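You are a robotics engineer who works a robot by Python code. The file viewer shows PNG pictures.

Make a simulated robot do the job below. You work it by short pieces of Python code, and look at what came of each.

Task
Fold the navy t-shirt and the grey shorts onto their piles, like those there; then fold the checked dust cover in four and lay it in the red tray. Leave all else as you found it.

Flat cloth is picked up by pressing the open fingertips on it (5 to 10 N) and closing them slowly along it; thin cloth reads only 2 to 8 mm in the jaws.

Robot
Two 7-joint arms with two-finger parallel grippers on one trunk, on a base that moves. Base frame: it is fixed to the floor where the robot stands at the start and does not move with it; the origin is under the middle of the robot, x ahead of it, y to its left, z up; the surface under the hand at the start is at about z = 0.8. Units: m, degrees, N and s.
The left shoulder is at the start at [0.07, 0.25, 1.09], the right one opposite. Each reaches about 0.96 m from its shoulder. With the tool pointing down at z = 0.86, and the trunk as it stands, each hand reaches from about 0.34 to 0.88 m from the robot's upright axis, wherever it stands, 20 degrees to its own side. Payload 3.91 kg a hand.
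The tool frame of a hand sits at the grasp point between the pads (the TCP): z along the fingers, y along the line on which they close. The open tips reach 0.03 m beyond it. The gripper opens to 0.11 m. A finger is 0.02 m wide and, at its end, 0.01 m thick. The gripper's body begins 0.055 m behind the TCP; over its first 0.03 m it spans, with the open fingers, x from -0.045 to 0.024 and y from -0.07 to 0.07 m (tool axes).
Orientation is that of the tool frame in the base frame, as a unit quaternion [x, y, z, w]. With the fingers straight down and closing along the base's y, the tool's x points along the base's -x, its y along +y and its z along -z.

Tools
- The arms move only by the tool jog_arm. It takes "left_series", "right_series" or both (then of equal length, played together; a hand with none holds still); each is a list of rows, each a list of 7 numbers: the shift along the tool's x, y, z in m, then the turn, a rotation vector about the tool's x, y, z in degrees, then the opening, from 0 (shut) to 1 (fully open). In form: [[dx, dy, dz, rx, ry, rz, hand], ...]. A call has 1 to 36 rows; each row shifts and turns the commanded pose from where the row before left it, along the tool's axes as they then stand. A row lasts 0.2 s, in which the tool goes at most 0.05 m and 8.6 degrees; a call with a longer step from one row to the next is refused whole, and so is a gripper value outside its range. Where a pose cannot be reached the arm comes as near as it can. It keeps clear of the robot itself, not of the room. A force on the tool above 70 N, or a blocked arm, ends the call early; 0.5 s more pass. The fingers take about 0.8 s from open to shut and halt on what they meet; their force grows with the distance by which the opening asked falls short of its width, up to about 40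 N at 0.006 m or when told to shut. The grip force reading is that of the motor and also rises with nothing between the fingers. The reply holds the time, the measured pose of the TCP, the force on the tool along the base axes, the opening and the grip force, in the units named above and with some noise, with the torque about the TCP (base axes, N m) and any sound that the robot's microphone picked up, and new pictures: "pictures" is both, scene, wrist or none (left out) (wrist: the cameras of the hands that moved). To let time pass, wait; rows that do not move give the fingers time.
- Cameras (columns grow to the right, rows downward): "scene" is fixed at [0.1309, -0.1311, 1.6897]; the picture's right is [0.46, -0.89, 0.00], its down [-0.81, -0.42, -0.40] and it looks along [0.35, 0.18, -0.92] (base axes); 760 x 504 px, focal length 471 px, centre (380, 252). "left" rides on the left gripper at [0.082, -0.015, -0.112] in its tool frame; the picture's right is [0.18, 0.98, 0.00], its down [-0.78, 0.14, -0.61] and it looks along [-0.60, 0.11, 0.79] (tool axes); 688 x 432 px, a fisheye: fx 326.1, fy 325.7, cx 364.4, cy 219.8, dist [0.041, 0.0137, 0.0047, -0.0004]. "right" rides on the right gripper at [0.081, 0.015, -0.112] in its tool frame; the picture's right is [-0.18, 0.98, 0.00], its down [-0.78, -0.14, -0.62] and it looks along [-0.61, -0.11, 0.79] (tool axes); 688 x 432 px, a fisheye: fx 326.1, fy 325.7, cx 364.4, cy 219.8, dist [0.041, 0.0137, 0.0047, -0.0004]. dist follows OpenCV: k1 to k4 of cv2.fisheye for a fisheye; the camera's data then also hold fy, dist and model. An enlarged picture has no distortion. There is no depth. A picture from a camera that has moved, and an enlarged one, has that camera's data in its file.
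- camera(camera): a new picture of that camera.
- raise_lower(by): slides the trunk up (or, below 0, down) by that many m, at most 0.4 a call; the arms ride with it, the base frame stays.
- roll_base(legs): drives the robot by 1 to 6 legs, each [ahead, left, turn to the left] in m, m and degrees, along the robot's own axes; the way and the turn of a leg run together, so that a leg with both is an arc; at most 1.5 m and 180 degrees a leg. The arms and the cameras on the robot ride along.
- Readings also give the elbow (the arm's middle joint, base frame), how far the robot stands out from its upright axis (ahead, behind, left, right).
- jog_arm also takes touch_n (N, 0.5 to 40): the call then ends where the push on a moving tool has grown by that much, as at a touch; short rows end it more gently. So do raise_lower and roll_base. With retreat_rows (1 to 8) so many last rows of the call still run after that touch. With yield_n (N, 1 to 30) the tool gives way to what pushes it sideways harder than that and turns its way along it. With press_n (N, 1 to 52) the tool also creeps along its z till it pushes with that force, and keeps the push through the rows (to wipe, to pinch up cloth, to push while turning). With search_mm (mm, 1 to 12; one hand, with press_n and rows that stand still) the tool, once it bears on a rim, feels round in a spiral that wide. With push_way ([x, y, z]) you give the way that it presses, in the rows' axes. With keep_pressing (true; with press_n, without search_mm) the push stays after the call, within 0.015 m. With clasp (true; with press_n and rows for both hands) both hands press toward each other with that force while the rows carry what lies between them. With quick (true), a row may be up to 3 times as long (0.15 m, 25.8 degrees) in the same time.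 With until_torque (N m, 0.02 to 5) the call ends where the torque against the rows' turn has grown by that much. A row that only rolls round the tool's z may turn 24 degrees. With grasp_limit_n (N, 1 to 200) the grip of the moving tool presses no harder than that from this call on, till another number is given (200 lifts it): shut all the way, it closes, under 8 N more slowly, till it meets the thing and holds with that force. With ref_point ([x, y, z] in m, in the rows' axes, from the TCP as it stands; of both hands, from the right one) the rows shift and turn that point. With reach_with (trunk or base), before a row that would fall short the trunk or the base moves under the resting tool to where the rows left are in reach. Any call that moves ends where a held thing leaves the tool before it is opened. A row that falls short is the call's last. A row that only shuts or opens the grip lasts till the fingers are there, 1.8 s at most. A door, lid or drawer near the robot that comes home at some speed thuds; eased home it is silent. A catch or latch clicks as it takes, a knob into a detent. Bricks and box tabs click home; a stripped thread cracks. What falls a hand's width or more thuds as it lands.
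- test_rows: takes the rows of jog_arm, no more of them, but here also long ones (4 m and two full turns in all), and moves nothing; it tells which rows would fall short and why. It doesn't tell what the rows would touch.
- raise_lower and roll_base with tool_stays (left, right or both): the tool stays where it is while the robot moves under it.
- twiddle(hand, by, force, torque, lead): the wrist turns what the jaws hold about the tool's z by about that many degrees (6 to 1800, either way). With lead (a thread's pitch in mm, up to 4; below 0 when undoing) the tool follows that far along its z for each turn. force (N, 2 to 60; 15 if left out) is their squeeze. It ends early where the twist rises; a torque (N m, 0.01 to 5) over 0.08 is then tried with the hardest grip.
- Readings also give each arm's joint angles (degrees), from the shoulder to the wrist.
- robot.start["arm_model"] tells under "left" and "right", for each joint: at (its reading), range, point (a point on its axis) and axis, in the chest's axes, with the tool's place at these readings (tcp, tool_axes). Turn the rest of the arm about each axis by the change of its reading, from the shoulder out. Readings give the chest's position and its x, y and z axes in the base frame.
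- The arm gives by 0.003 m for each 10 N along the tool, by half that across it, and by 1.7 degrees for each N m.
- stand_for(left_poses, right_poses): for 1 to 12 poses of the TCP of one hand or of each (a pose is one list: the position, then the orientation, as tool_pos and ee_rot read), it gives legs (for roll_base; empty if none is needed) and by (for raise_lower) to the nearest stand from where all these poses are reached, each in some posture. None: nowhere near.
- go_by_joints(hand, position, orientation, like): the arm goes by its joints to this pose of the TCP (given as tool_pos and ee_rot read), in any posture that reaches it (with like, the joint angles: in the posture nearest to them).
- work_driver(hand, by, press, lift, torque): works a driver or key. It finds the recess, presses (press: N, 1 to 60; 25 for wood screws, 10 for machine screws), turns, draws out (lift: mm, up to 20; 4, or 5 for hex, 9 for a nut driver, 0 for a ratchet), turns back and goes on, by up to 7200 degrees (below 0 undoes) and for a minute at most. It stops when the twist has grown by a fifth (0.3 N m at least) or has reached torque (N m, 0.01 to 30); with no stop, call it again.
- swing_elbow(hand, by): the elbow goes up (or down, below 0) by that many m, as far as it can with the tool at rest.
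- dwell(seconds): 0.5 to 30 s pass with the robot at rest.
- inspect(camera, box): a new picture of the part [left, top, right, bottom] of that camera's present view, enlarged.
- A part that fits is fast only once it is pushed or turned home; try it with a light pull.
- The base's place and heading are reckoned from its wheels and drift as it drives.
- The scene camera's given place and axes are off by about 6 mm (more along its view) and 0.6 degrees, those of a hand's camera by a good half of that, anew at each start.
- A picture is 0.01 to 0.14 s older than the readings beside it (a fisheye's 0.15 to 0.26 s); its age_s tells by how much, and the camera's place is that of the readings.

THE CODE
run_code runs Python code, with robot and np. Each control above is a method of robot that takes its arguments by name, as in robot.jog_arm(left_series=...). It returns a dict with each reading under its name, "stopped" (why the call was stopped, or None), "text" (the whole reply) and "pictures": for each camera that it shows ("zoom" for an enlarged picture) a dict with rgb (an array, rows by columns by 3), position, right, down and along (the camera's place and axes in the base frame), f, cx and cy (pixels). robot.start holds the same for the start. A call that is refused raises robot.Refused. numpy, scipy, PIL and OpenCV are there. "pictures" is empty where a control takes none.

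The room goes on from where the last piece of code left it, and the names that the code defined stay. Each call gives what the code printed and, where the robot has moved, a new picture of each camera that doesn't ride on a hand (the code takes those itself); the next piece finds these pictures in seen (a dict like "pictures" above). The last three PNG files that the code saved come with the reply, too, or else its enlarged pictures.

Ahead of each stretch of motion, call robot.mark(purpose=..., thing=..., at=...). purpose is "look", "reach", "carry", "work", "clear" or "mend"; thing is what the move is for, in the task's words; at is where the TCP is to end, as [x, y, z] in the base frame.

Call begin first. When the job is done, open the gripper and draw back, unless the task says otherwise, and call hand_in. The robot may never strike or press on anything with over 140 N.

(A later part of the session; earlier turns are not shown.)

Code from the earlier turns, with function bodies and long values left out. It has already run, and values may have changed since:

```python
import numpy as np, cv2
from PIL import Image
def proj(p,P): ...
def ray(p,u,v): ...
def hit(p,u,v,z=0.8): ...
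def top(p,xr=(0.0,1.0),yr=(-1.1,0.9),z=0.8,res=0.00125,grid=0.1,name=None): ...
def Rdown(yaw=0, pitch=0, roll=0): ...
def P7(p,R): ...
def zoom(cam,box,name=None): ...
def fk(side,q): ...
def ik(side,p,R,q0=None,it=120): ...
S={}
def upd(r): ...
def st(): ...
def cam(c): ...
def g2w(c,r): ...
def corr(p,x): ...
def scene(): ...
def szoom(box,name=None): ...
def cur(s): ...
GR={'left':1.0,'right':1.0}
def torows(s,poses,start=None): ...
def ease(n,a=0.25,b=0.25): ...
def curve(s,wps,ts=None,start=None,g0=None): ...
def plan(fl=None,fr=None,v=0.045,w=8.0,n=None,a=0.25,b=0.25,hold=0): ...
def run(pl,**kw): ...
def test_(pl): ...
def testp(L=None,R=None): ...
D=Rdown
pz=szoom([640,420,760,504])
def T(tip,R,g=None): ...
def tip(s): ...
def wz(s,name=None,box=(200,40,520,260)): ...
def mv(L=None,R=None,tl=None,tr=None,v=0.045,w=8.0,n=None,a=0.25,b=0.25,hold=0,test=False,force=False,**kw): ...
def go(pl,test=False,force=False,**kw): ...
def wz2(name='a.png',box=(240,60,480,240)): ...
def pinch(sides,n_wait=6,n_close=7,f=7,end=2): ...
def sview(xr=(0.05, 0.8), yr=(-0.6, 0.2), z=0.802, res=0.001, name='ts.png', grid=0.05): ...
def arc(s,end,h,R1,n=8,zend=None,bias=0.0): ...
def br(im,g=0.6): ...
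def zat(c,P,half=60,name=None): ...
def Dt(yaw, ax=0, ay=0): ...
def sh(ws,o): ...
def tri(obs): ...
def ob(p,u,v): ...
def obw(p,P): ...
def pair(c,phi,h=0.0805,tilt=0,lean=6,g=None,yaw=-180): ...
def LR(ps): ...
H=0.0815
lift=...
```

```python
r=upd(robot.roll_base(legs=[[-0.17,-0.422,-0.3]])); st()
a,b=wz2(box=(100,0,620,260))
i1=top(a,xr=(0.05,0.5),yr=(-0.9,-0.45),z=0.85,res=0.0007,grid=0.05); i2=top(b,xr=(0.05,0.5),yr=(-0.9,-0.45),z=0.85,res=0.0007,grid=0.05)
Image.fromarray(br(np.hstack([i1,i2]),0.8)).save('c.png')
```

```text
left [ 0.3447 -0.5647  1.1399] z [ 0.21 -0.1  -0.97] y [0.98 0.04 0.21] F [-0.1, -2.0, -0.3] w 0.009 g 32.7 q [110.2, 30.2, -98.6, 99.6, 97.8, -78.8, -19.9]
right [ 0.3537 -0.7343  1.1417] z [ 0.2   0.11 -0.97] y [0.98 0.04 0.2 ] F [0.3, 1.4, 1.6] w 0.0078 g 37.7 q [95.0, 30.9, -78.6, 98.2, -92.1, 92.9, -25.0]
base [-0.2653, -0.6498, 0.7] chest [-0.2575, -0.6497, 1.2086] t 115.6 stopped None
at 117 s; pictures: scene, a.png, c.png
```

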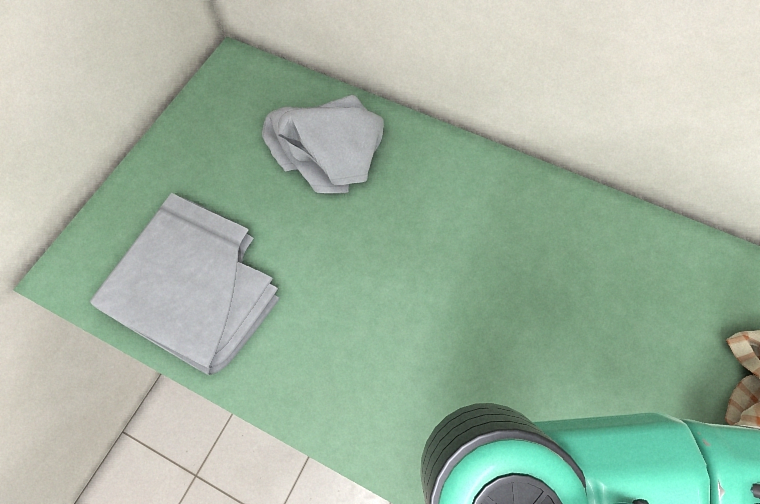

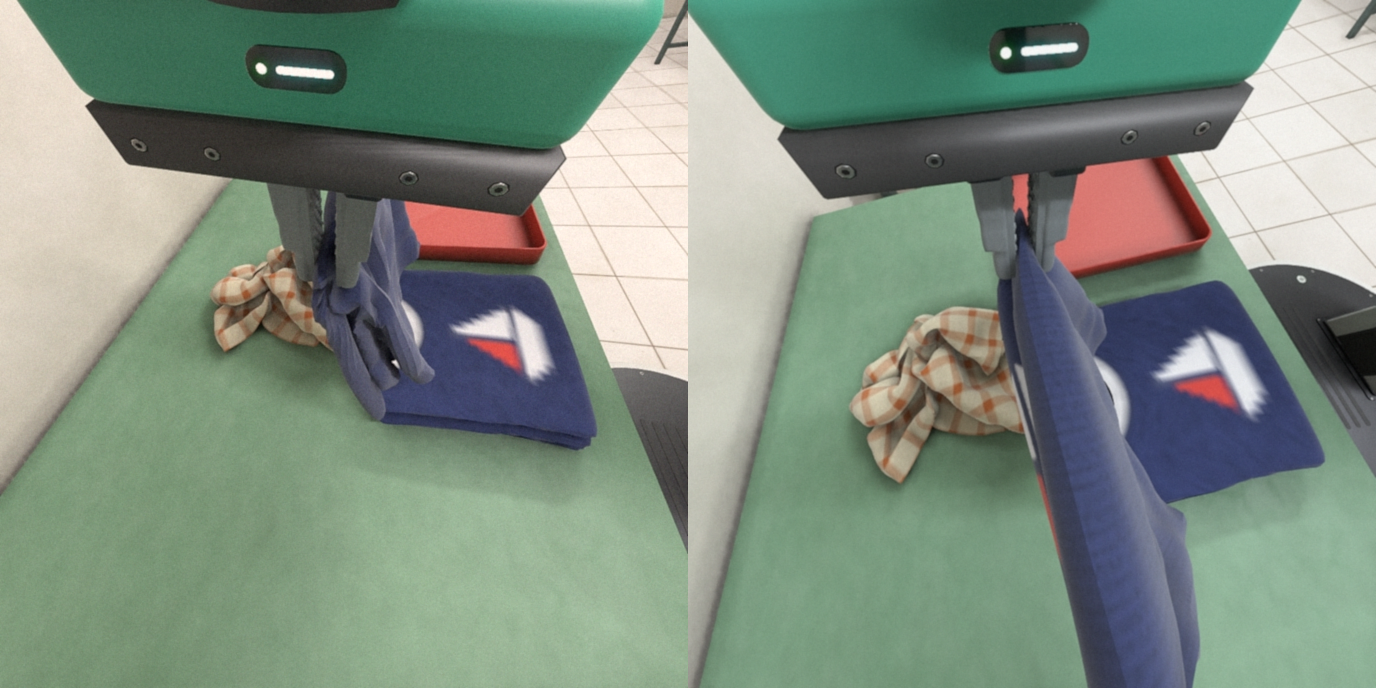

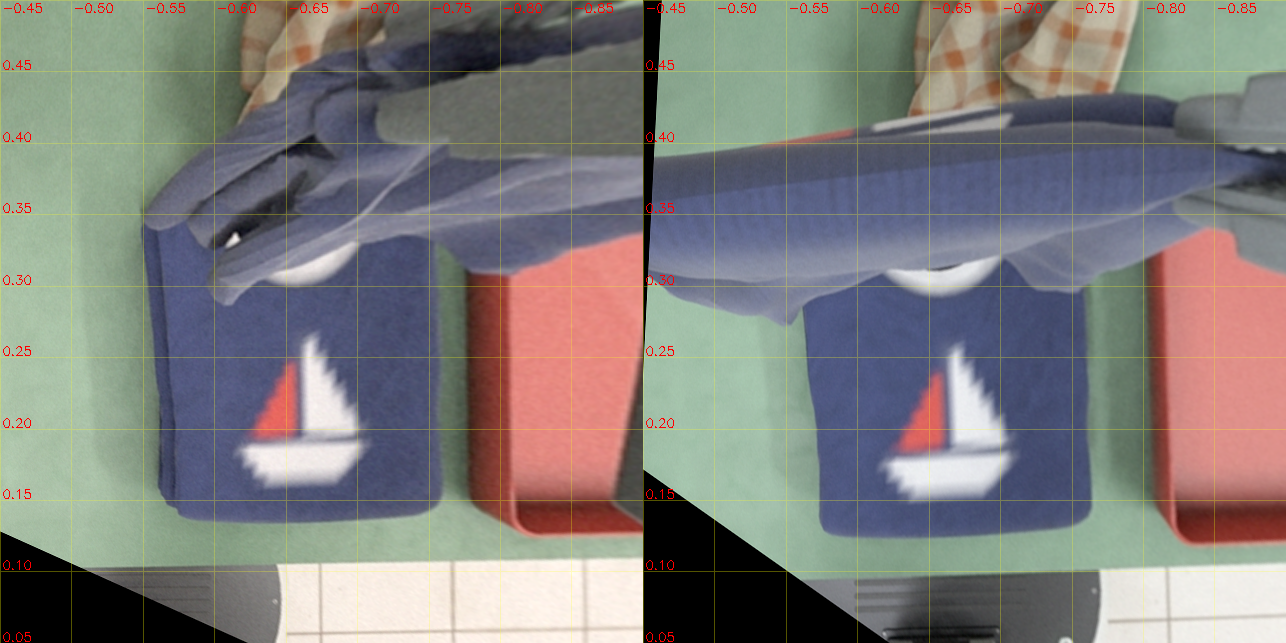

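```python
H=0.081
def py(x): return -0.661-(0.37-x)*0.03
lay=[pair([0.41,py(0.41),1.10],92.2,H,tilt=-12),pair([0.405,py(0.4),1.072],92.2,H,tilt=-14),pair([0.335,py(0.335),1.047],92.2,H,tilt=-20),pair([0.257,py(0.257),0.985],92.2,H,tilt=-30),pair([0.195,py(0.195),0.922],92.2,H,tilt=-41),pair([0.156,py(0.156),0.884],92.2,H,tilt=-48)]
d=LR(lay)
if mv(**d,v=0.026,test=True):
    mv(**d,v=0.026); st()
    a,b=wz2(box=(40,0,680,260))
    i1=top(a,xr=(0.05,0.5),yr=(-0.9,-0.45),z=0.87,res=0.0007,grid=0.05); i2=top(b,xr=(0.05,0.5),yr=(-0.9,-0.45),z=0.87,res=0.0007,grid=0.05)
    Image.fromarray(br(np.hstack([i1,i2]),0.8)).save('c.png')
```

```text
25 rows: every row is in reach
["left joints allow a turn about the tool's z of: [250.0, -240.0]", "right joints allow a turn about the tool's z of: [110.0, -230.0]"]
left [ 0.1295 -0.585   0.9043] z [ 0.74 -0.07 -0.67] y [0.67 0.03 0.74] F [-0.1, -0.9, 0.3] w 0.0084 g 31.4 q [86.2, 16.8, -126.9, 139.4, 18.1, -99.1, 43.2]
right [ 0.1353 -0.7533  0.9039] z [ 0.73  0.13 -0.67] y [0.67 0.03 0.74] F [0.5, 0.4, 1.1] w 0.0076 g 36.9 q [103.8, 9.4, -146.8, 143.1, -164.2, 86.5, 61.8]
base [-0.2653, -0.6497, 0.8] chest [-0.2593, -0.6508, 1.2096] t 123.3 stopped None
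at 124 s; pictures: scene, a.png, c.png
```

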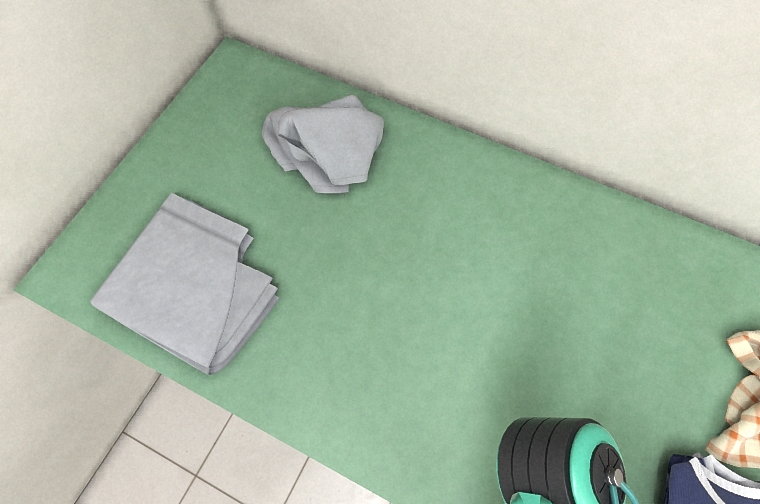

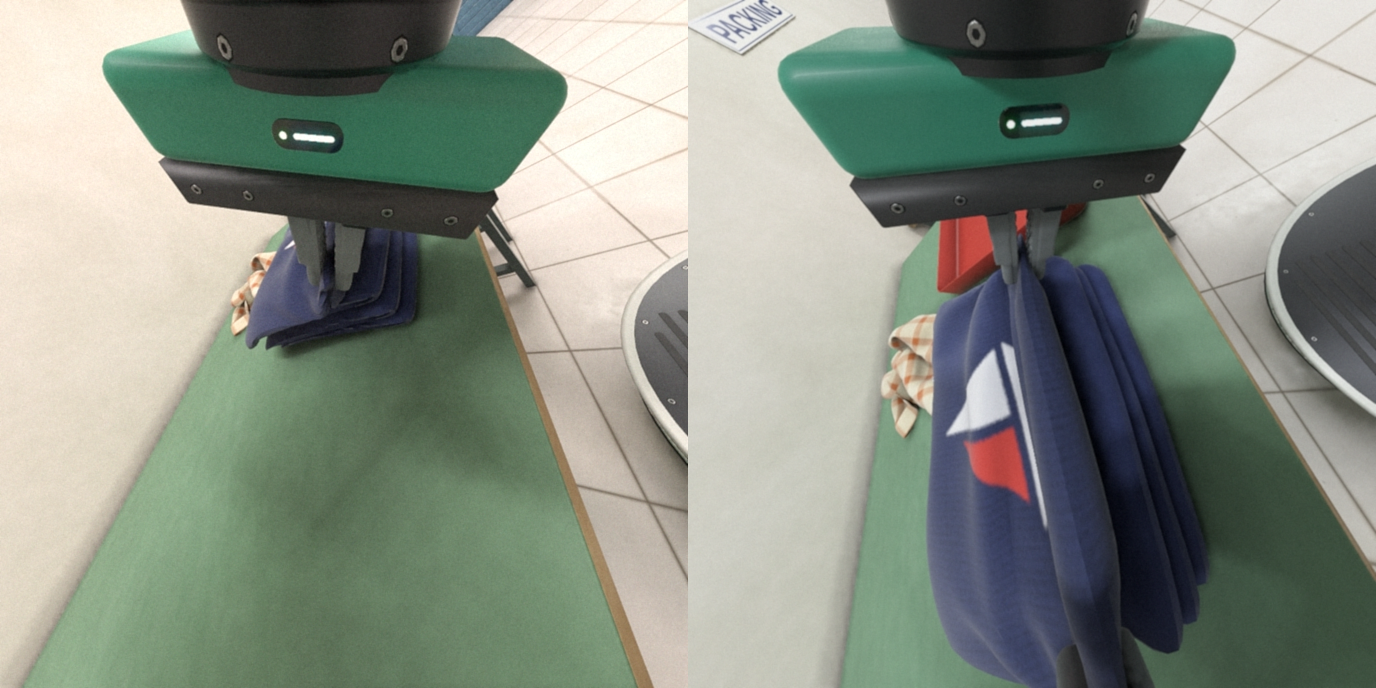

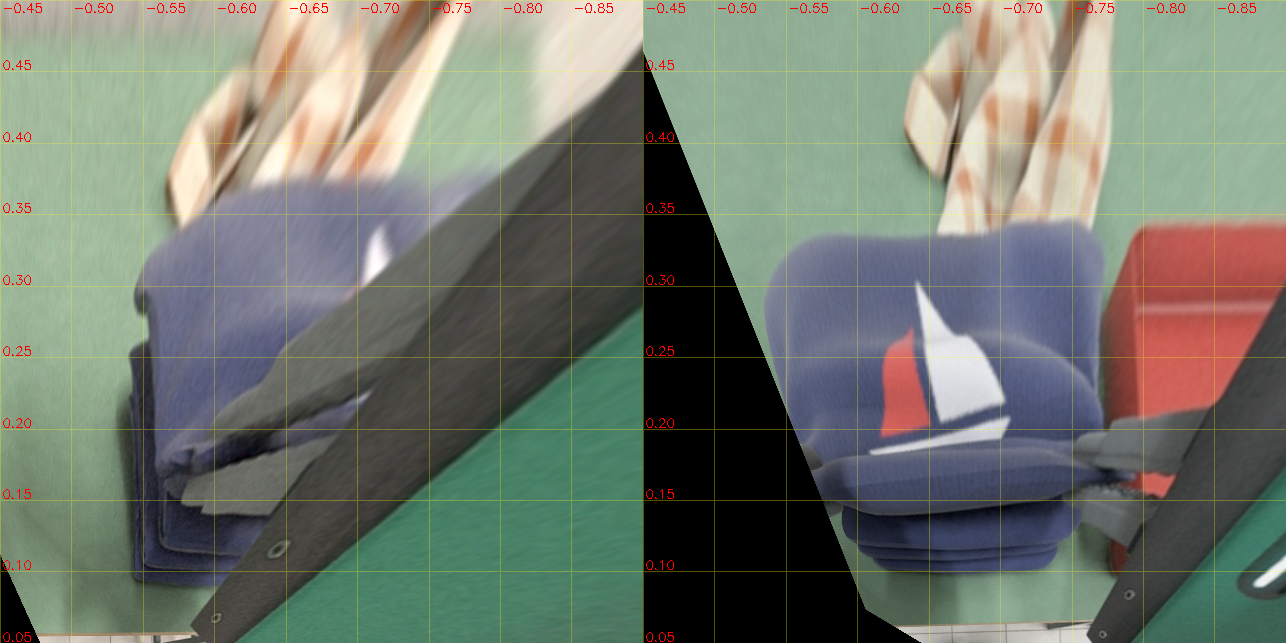

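```python
pz2=szoom([640,420,760,504]); 
Image.fromarray(br(np.vstack([pz['rgb'],pz2['rgb']]),0.7)).save('b.png')
pa=zat('left',[0.3,-0.6,0.87],half=70); Image.fromarray(br(pa['rgb'][::-1,::-1],0.6)).save('a.png')
```

```text
at 124 s; pictures: b.png, a.png
```

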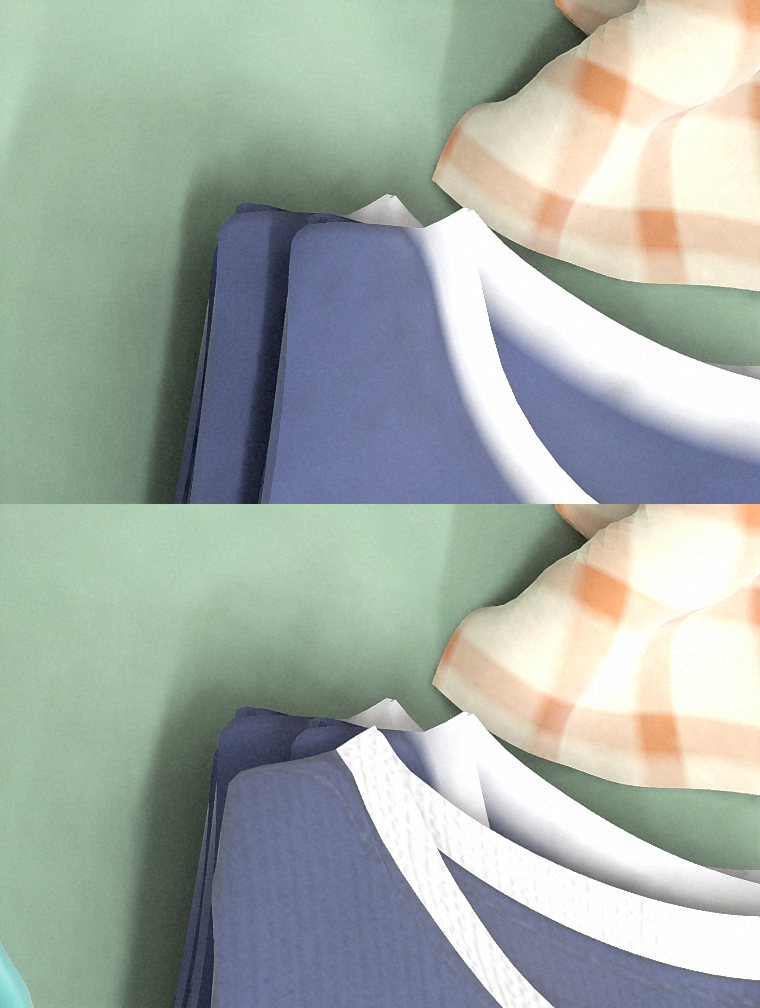

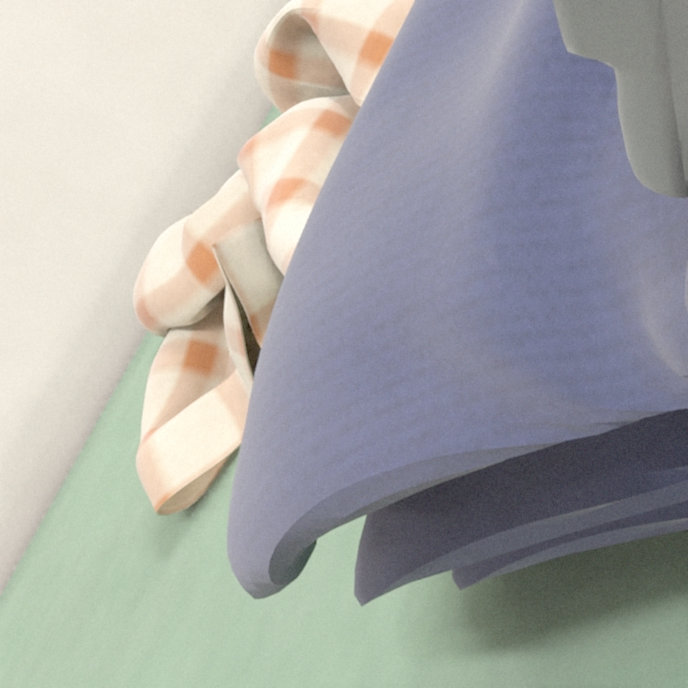

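```python
robot.mark(purpose='clear',thing='navy t-shirt',at=[0.17,-0.52,1.1])
pre=[pair([0.156,py(0.156),0.884],92.2,H,tilt=-47,g=0.2),pair([0.154,py(0.156),0.885],92.2,H,tilt=-46,g=0.3),pair([0.143,py(0.156),0.894],92.2,H,tilt=-43,g=0.3),pair([0.128,py(0.156),0.912],92.2,H,tilt=-38,g=0.3)]
pl={}
for i,s in enumerate(('left','right')):
    w=[p[i] for p in pre]
    e=[pair([0.125,-0.66,0.96],92,0.09,tilt=-28,g=0.35)[i], T([0.19,-0.50,1.06],D(-55,5),0.45) if i==0 else T([0.19,-0.80,1.06],D(-50,5),0.45)]
    pl[s]=(torows(s,w),curve(s,e,ts=[0.3,1],start=w[-1][:2],g0=0.3))
q=plan(pl['left'][1],pl['right'][1],a=0.1)
q={s+'_series':pl[s][0]+q[s+'_series'] for s in pl}
go(q); st()
a,b=wz2(box=(100,0,620,260))
i1=top(a,xr=(0.05,0.5),yr=(-0.9,-0.45),z=0.875,res=0.0007,grid=0.05); i2=top(b,xr=(0.05,0.5),yr=(-0.9,-0.45),z=0.875,res=0.0007,grid=0.05)
Image.fromarray(br(np.hstack([i1,i2]),0.8)).save('c.png')
```

```text
Traceback (most recent call last):
  File "code46", line 11, in <module>
    go(q); st()
    ~~^^^
  File "code11", line 11, in go
    if 'every row is in reach' not in t and not force: raise Exception('NOT MOVED: '+t)
                                                       ^^^^^^^^^^^^^^^^^^^^^^^^^^^^^^^^
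Exception: NOT MOVED: left hand would fall short: row 5, 6, 7, 8 (row 5: joint 4 at its end (1 is at the shoulder); short by 0.006 m and 1.0 degrees; another posture of the arm reaches the last pose; with reach_with the robot looks for a place from which the rows are in reach)
right hand would fall short: row 3, 4, 5, 6, 7, 8, 9, 10, 11, 12 (row 3: joint 4, 5 at its end (1 is at the shoulder); short by 0.007 m and 1.0 degrees; another posture of the arm reaches the last pose; with reach_with the robot looks for a place from which the rows are in reach)
at 124 s; pictures: scene
```

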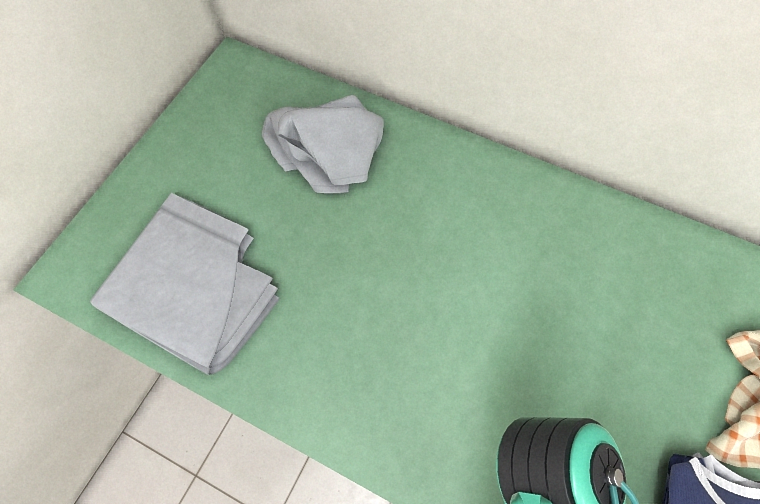

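```python
def mk(seq,ends):
    pre=[pair([x,py(0.156),z],92.2,h,tilt=t,g=g) for x,z,h,t,g in seq]
    pl={}
    for i,s in enumerate(('left','right')):
        w=[p[i] for p in pre]
        pl[s]=(torows(s,w),curve(s,[ends[0][i],ends[1][i]],ts=[0.3,1],start=w[-1][:2],g0=0.3))
    q=plan(pl['left'][1],pl['right'][1],a=0.1)
    return {s+'_series':pl[s][0]+q[s+'_series'] for s in pl}
q=mk([(0.156,0.884,H,-47,0.2),(0.153,0.884,H,-44,0.3),(0.142,0.888,H,-38,0.3),(0.130,0.897,H,-31,0.3),(0.125,0.915,H+0.003,-24,0.3)],
     [pair([0.135,-0.66,0.965],92,0.095,tilt=-15,g=0.35),(T([0.21,-0.50,1.06],D(-55,5),0.45),T([0.21,-0.80,1.06],D(-50,5),0.45))])
if go(q,test=True):
    go(q); st()
    a,b=wz2(box=(100,0,620,260))
    i1=top(a,xr=(0.05,0.5),yr=(-0.9,-0.45),z=0.875,res=0.0007,grid=0.05); i2=top(b,xr=(0.05,0.5),yr=(-0.9,-0.45),z=0.875,res=0.0007,grid=0.05)
    Image.fromarray(br(np.hstack([i1,i2]),0.8)).save('c.png')
```

```text
17 rows: right hand would fall short: row 4, 5, 6, 7 (row 4: joint 4 at its end (1 is at the shoulder); short by 0.013 m and 6.0 degrees; another posture of the arm reaches the last pose; with reach_with the robot looks for a place from which the rows are in reach)
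at 124 s; pictures: scene
```

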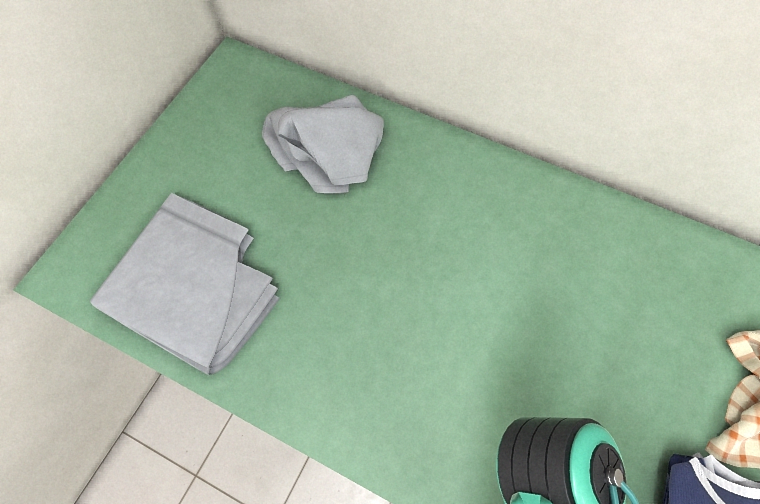

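```python
r=upd(robot.raise_lower(by=0.10,tool_stays='both')); st()
q=mk([(0.156,0.884,H,-47,0.2),(0.153,0.884,H,-45,0.3),(0.142,0.890,H,-41,0.3),(0.128,0.902,H,-35,0.3),(0.125,0.92,H+0.003,-27,0.3)],
     [pair([0.145,-0.66,0.965],92,0.095,tilt=-15,g=0.35),(T([0.23,-0.50,1.06],D(-55,5),0.45),T([0.23,-0.80,1.06],D(-50,5),0.45))])
if go(q,test=True):
    go(q); st()
    a,b=wz2(box=(100,0,620,260))
    i1=top(a,xr=(0.05,0.5),yr=(-0.9,-0.45),z=0.875,res=0.0007,grid=0.05); i2=top(b,xr=(0.05,0.5),yr=(-0.9,-0.45),z=0.875,res=0.0007,grid=0.05)
    Image.fromarray(br(np.hstack([i1,i2]),0.8)).save('c.png')
```

```text
left [ 0.1296 -0.585   0.9043] z [ 0.74 -0.07 -0.67] y [0.67 0.03 0.74] F [-0.1, -1.0, 0.3] w 0.0084 g 31.2 q [86.2, 16.8, -126.9, 139.4, 18.1, -99.1, 43.2]
right [ 0.1356 -0.7531  0.9043] z [ 0.73  0.13 -0.67] y [0.67 0.03 0.74] F [0.6, 0.3, 1.1] w 0.0076 g 37.3 q [103.8, 9.4, -146.8, 143.1, -164.2, 86.4, 61.7]
base [-0.2653, -0.6497, 0.8] chest [-0.2593, -0.6508, 1.2096] t 124.3 stopped None
17 rows: right hand would fall short: row 3, 4, 5 (row 3: joint 4 at its end (1 is at the shoulder); short by 0.004 m and 1.0 degrees; another posture of the arm reaches the last pose; with reach_with the robot looks for a place from which the rows are in reach)
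at 124 s; pictures: scene
```

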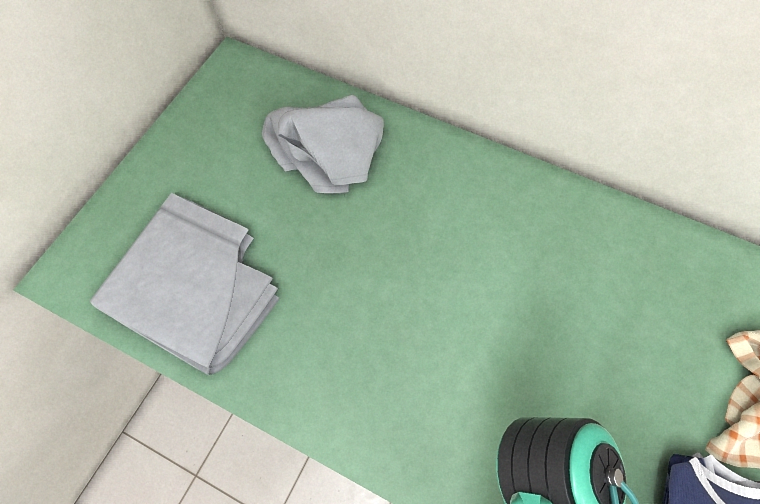

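```python
print(r['text'][-400:])
go({'left_series':[[0,0,0,0,0,0,0.27]],'right_series':[[0,0,0,0,0,0,0.27]]})
upd(robot.roll_base(legs=[[-0.055,0,0]])); st()
Lw=[T([0.115,-0.575,0.93],Dt(-85,28),0.35),T([0.21,-0.50,1.06],D(-55,5),0.45)]
Rw=[T([0.115,-0.76,0.93],Dt(-85,28),0.35),T([0.21,-0.80,1.06],D(-50,5),0.45)]
if mv(L=Lw,R=Rw,test=True):
    mv(L=Lw,R=Rw); st()
a,b=wz2(box=(100,0,620,260))
i1=top(a,xr=(0.05,0.5),yr=(-0.9,-0.45),z=0.875,res=0.0007,grid=0.05); i2=top(b,xr=(0.05,0.5),yr=(-0.9,-0.45),z=0.875,res=0.0007,grid=0.05)
Image.fromarray(br(np.hstack([i1,i2]),0.8)).save('c.png')
```

```text
8, 9.4, -146.8, 143.1, -164.2, 86.4, 61.7]
right_elbow: [0.198, -0.9509, 1.2881]
right hand out of reach, approached as far as the arm can: row 1
trunk travel left (down, up): [-0.644, 0.296]
robot x, y, heading: [-0.2653, -0.6497, 0.8]
stands out: [0.54, 0.29, 0.44, 0.39]
chest position: [-0.2593, -0.6508, 1.2096]
chest axes: [[0.9999, 0.0097, -0.0036], [-0.0097, 1.0, 0.0], [0.0036, 0.0001, 1.0]]
["left joints allow a turn about the tool's z of: [250.0, -240.0]", "right joints allow a turn about the tool's z of: [110.0, -230.0]"]
left [ 0.0749 -0.5853  0.9043] z [ 0.74 -0.07 -0.67] y [0.67 0.02 0.74] F [-0.2, 0.1, 0.0] w 0.0294 g 0.1 q [86.3, 16.9, -126.8, 139.4, 18.2, -99.0, 43.1]
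right [ 0.0811 -0.7529  0.9045] z [ 0.73  0.13 -0.67] y [0.67 0.02 0.74] F [0.7, -0.9, 1.1] w 0.0297 g 0.0 q [103.7, 9.4, -146.5, 142.9, -163.7, 86.7, 61.8]
base [-0.317, -0.6488, 0.3] chest [-0.314, -0.6512, 1.2094] t 127.2 stopped None
12 rows: every row is in reach
["left joints allow a turn about the tool's z of: [180.0, -160.0]", "right joints allow a turn about the tool's z of: [240.0, -110.0]"]
left [ 0.2074 -0.4979  1.0907] z [ 0.05 -0.08 -1.  ] y [ 0.82  0.57 -0.  ] F [-0.2, 0.0, -0.1] w 0.0484 g 0.1 q [104.1, 42.4, -95.9, 113.3, 99.5, -84.1, 14.9]
right [ 0.2077 -0.7986  1.0905] z [ 0.06 -0.07 -1.  ] y [0.77 0.64 0.  ] F [0.4, -0.3, 1.5] w 0.0487 g 0.1 q [123.7, 34.2, -119.9, 113.1, -72.2, 74.1, -60.0]
base [-0.3168, -0.6488, 0.3] chest [-0.3138, -0.6512, 1.2095] t 130.2 stopped None
at 130 s; pictures: scene, a.png, c.png
```

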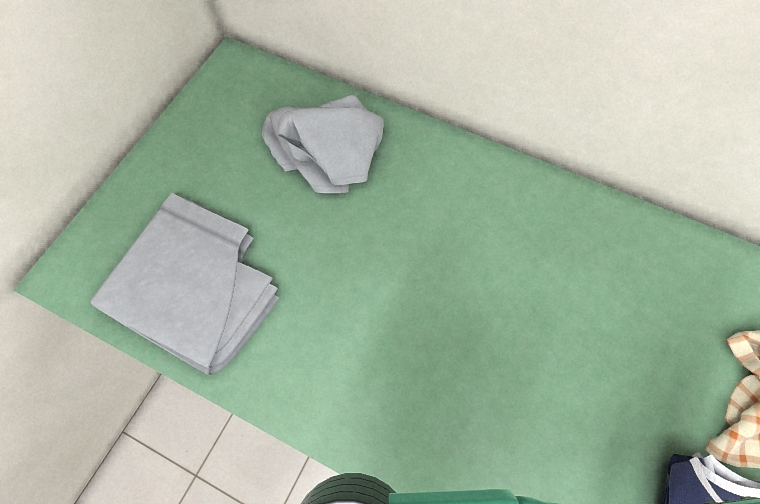

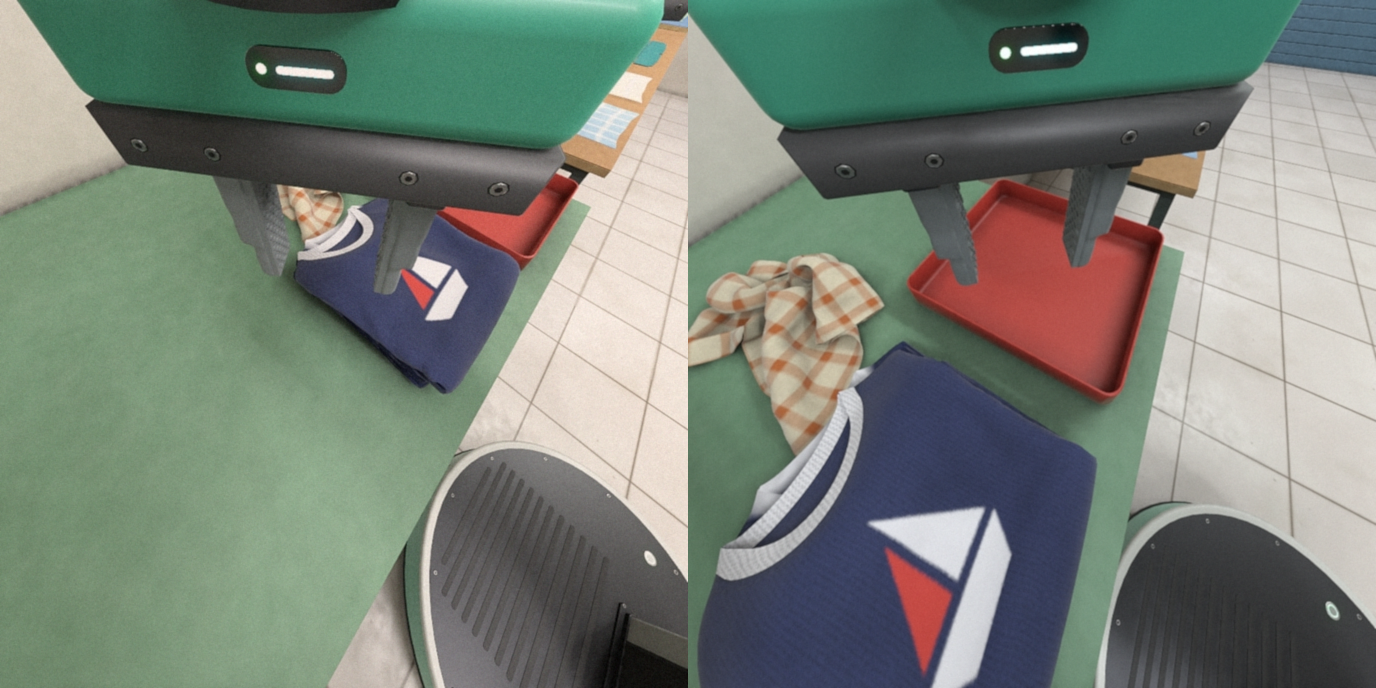

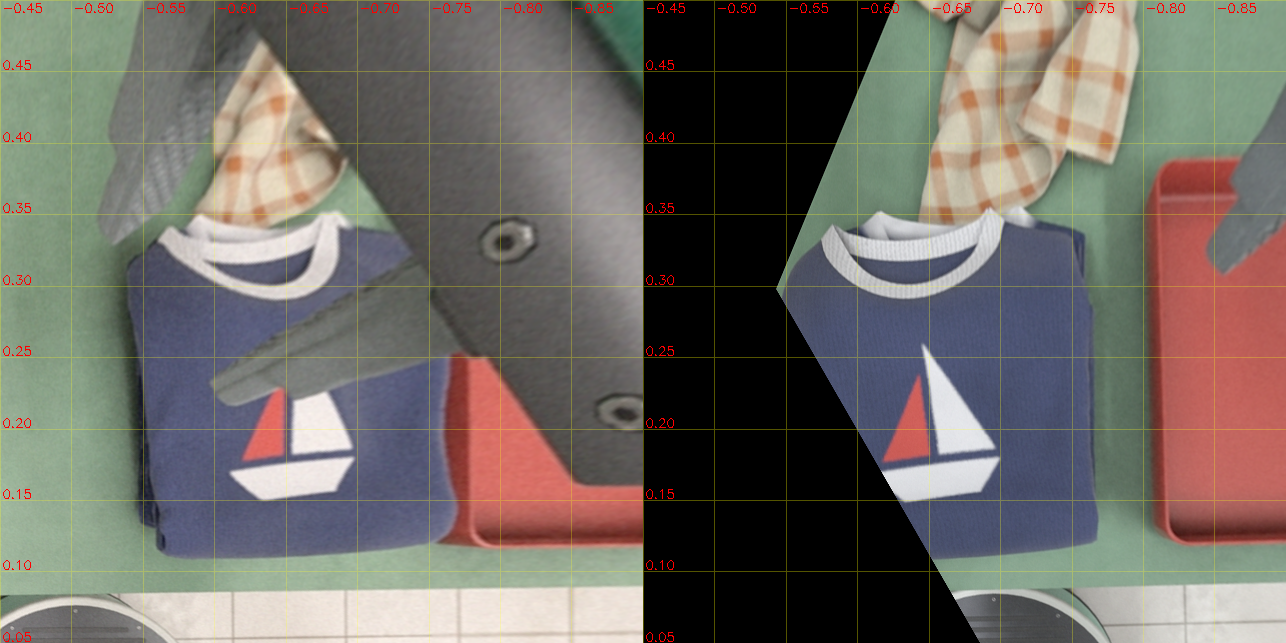

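```python
p1=szoom([250,85,400,205]); Image.fromarray(br(p1['rgb'],1.3)).resize((1330,882),Image.LANCZOS).save('a.png')
p2=szoom([70,180,300,385]); Image.fromarray(br(p2['rgb'],1.3)).resize((1330,882),Image.LANCZOS).save('b.png')
i1=top(p1,xr=(0.45,0.85),yr=(0.1,0.52),z=0.82,res=0.0006,grid=0.05); i2=top(p2,xr=(0.04,0.44),yr=(0.14,0.56),z=0.83,res=0.0006,grid=0.05)
Image.fromarray(br(np.hstack([i1,i2]),1.3)).save('c.png')
```

```text
at 130 s; pictures: a.png, b.png, c.png
```

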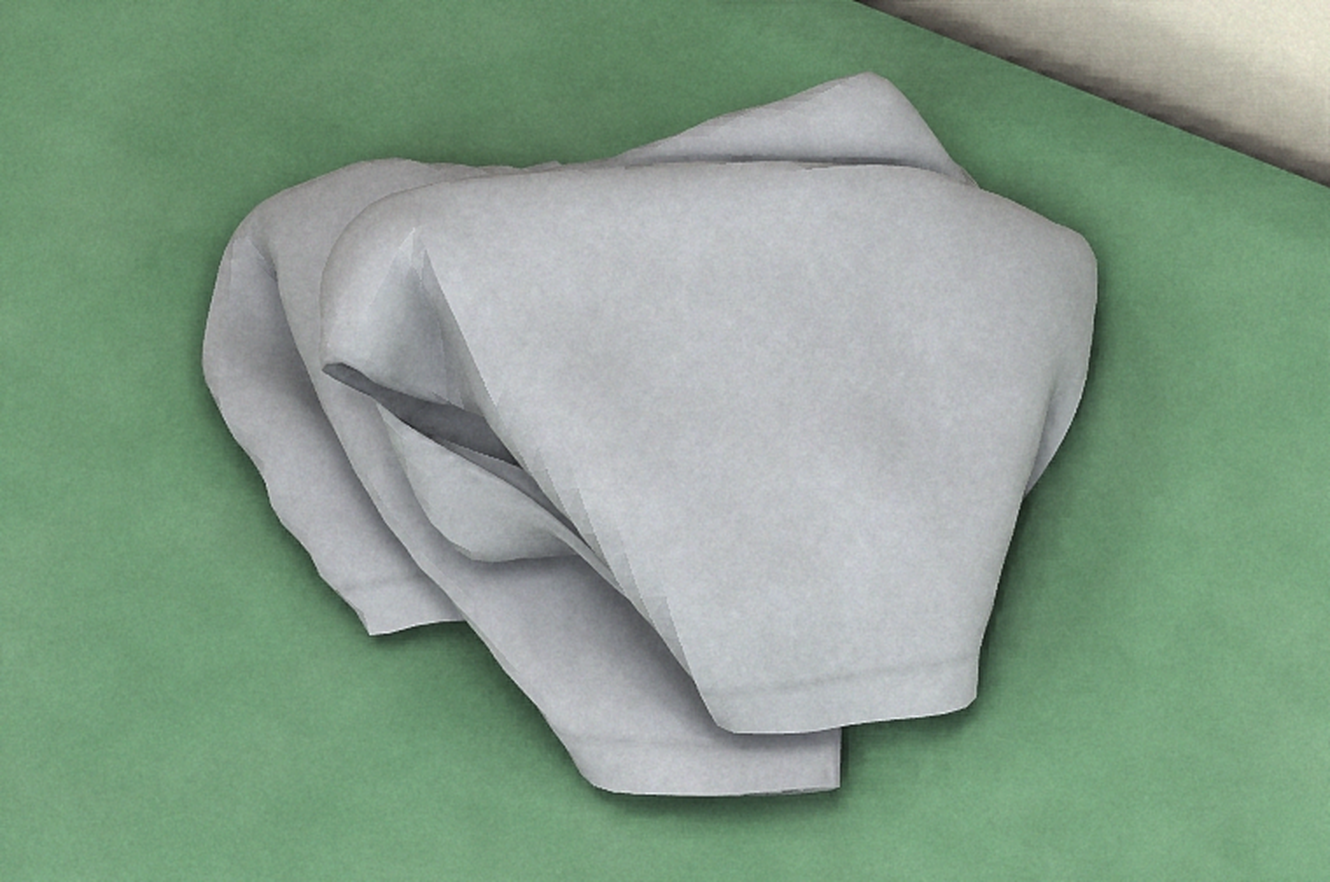

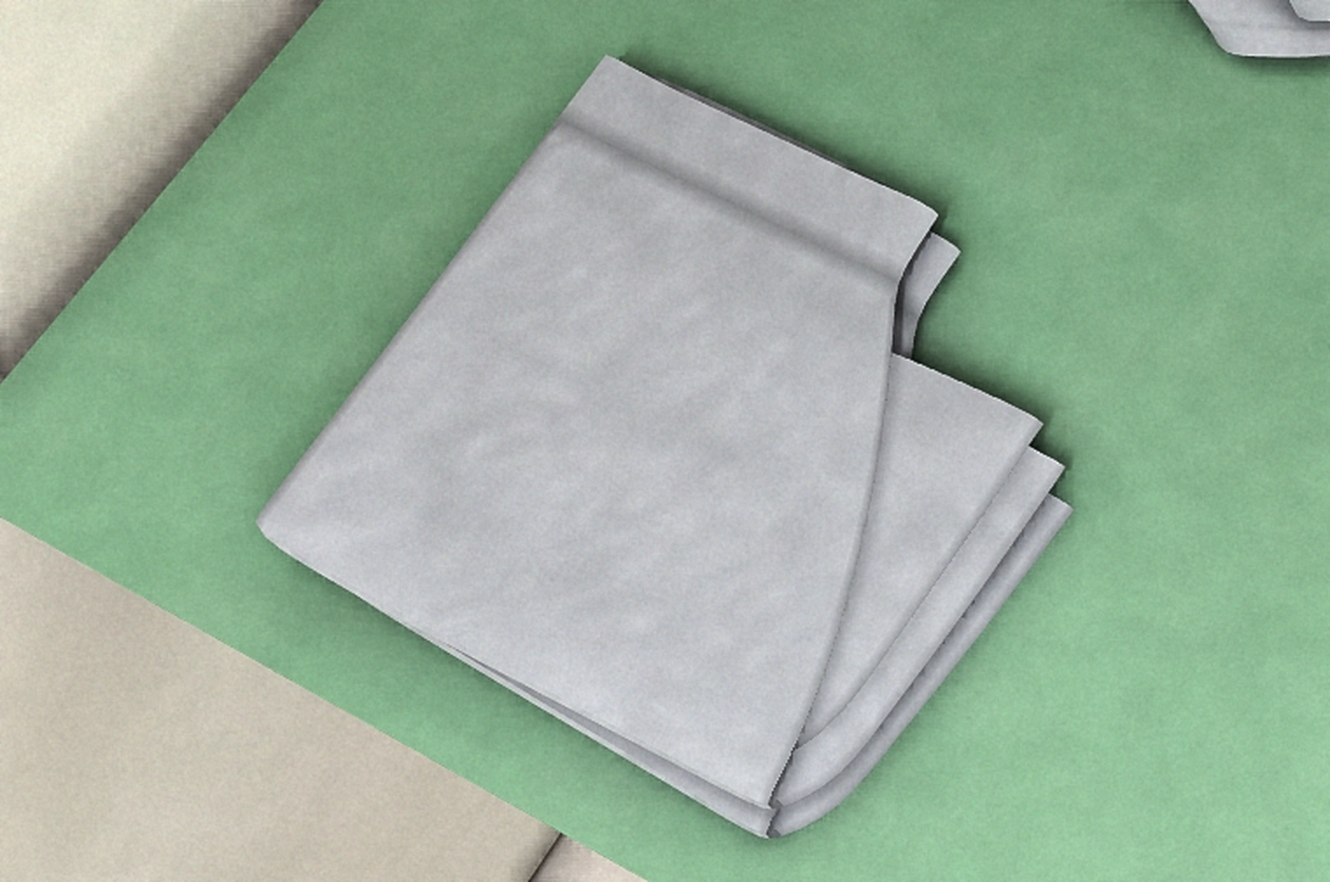

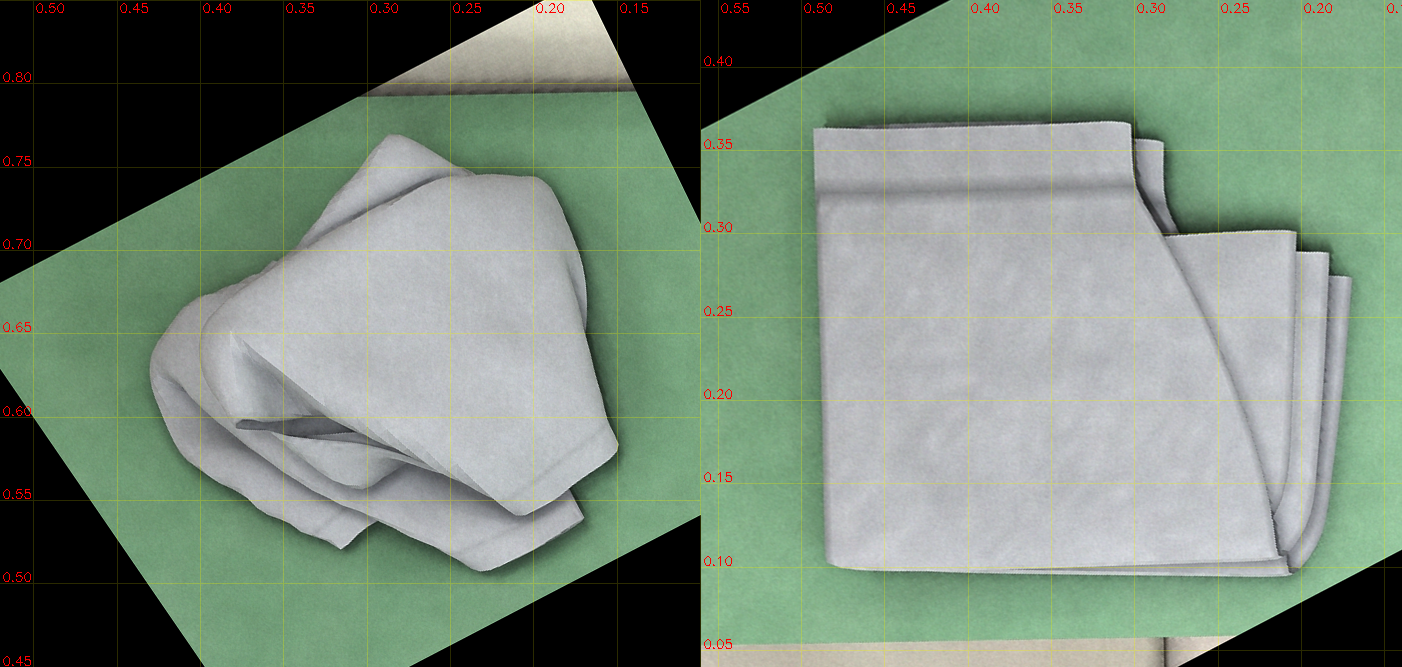

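```python
cov0=zoom('right',[380,0,688,260]); cov1=zoom('left',[250,100,450,260])
robot.mark(purpose='reach',thing='grey shorts',at=[0.48,0.13,1.09])
r=upd(robot.roll_base(legs=[[0.27,0.63,0]])); st(); print(S['stands out'],S['left_elbow'])
hl=zat('left',[0.63,0.28,0.83],half=70); hr=zat('right',[0.63,0.28,0.83],half=50)
Image.fromarray(br(np.hstack([hl['rgb'],hr['rgb']]),1.0)).save('a.png')
i1=top(hl,xr=(0.45,0.85),yr=(0.1,0.52),z=0.82,res=0.0006,grid=0.05); i2=top(hr,xr=(0.45,0.85),yr=(0.1,0.52),z=0.82,res=0.0006,grid=0.05)
Image.fromarray(np.hstack([i1,i2])).save('c.png')
```

```text
left [0.4737 0.1536 1.0893] z [ 0.05 -0.08 -1.  ] y [ 0.82  0.57 -0.  ] F [0.3, 0.3, 0.0] w 0.0484 g 0.1 q [104.1, 42.4, -95.9, 113.4, 99.5, -84.1, 14.9]
right [ 0.4708 -0.1472  1.0906] z [ 0.06 -0.07 -1.  ] y [ 0.77  0.63 -0.  ] F [0.3, -0.3, 1.6] w 0.0487 g 0.1 q [123.8, 34.2, -119.9, 113.2, -72.3, 74.0, -59.9]
base [-0.0574, -0.0024, -0.2] chest [-0.0488, 0.0053, 1.2092] t 133.9 stopped None
[0.59, 0.29, 0.58, 0.54] [0.315, 0.507, 1.283]
at 134 s; pictures: scene, a.png, c.png
```

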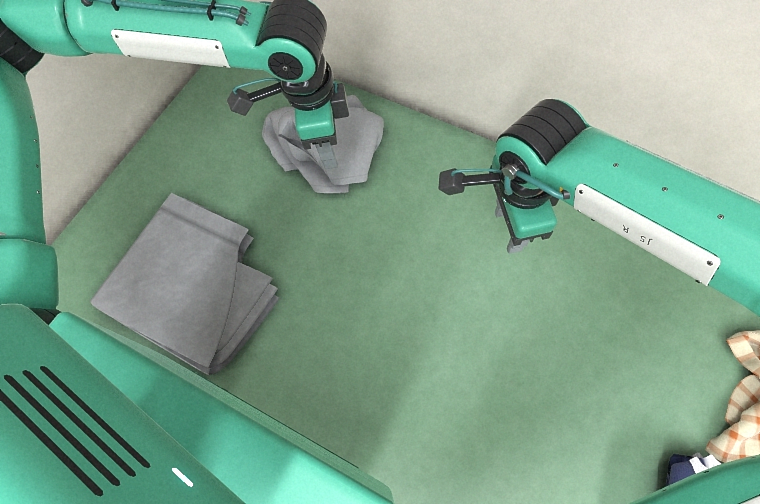

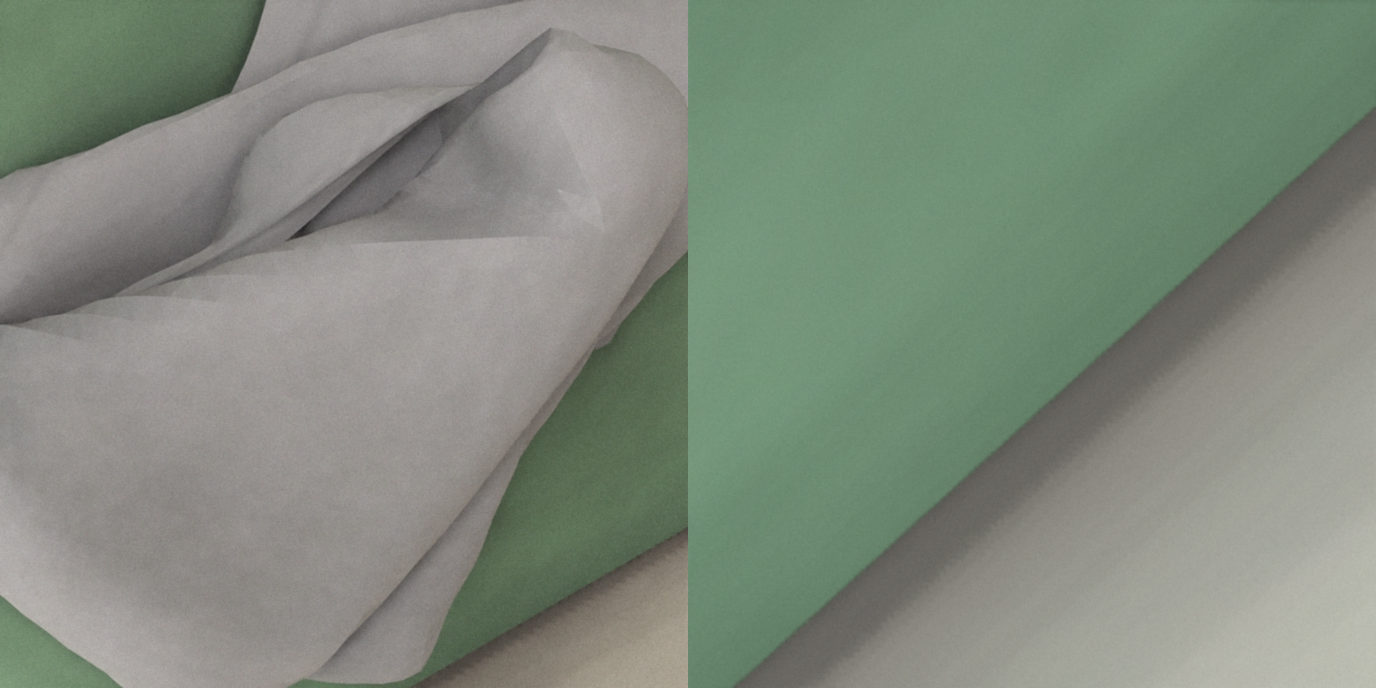

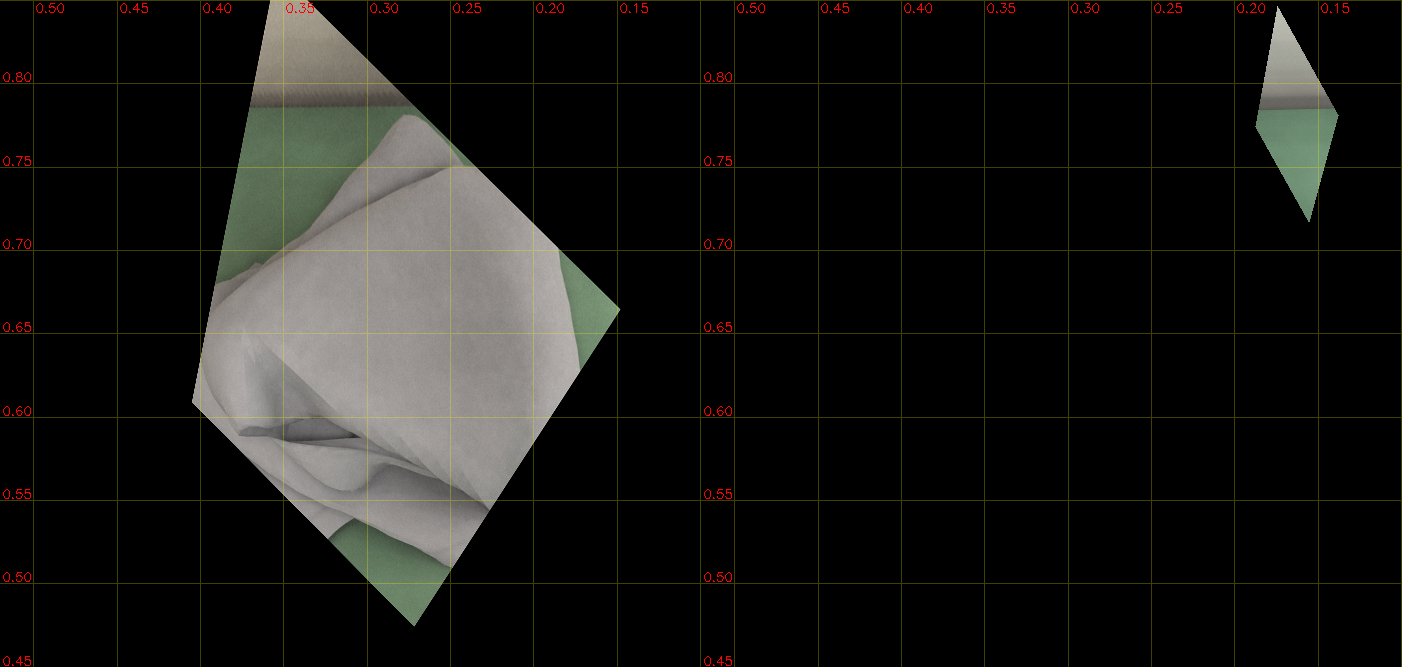

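```python
hl=zoom('left',[380,0,688,260]); hl2=zoom('left',[100,0,520,60])
Image.fromarray(np.hstack([hl['rgb'],hl2['rgb']])).save('a.png')
ps2=scene()
i1=top(hl,xr=(0.45,0.85),yr=(0.1,0.52),z=0.82,res=0.0006,grid=0.05); i2=top(p1,xr=(0.45,0.85),yr=(0.1,0.52),z=0.82,res=0.0006,grid=0.05)
i3=top(hl2,xr=(0.04,0.44),yr=(0.1,0.52),z=0.82,res=0.0006,grid=0.05); i4=top(p2,xr=(0.04,0.44),yr=(0.1,0.52),z=0.82,res=0.0006,grid=0.05)
Image.fromarray(np.vstack([np.hstack([i1,i2]),np.hstack([i3,i4])])).save('c.png')
```

```text
at 134 s; pictures: a.png, c.png
```

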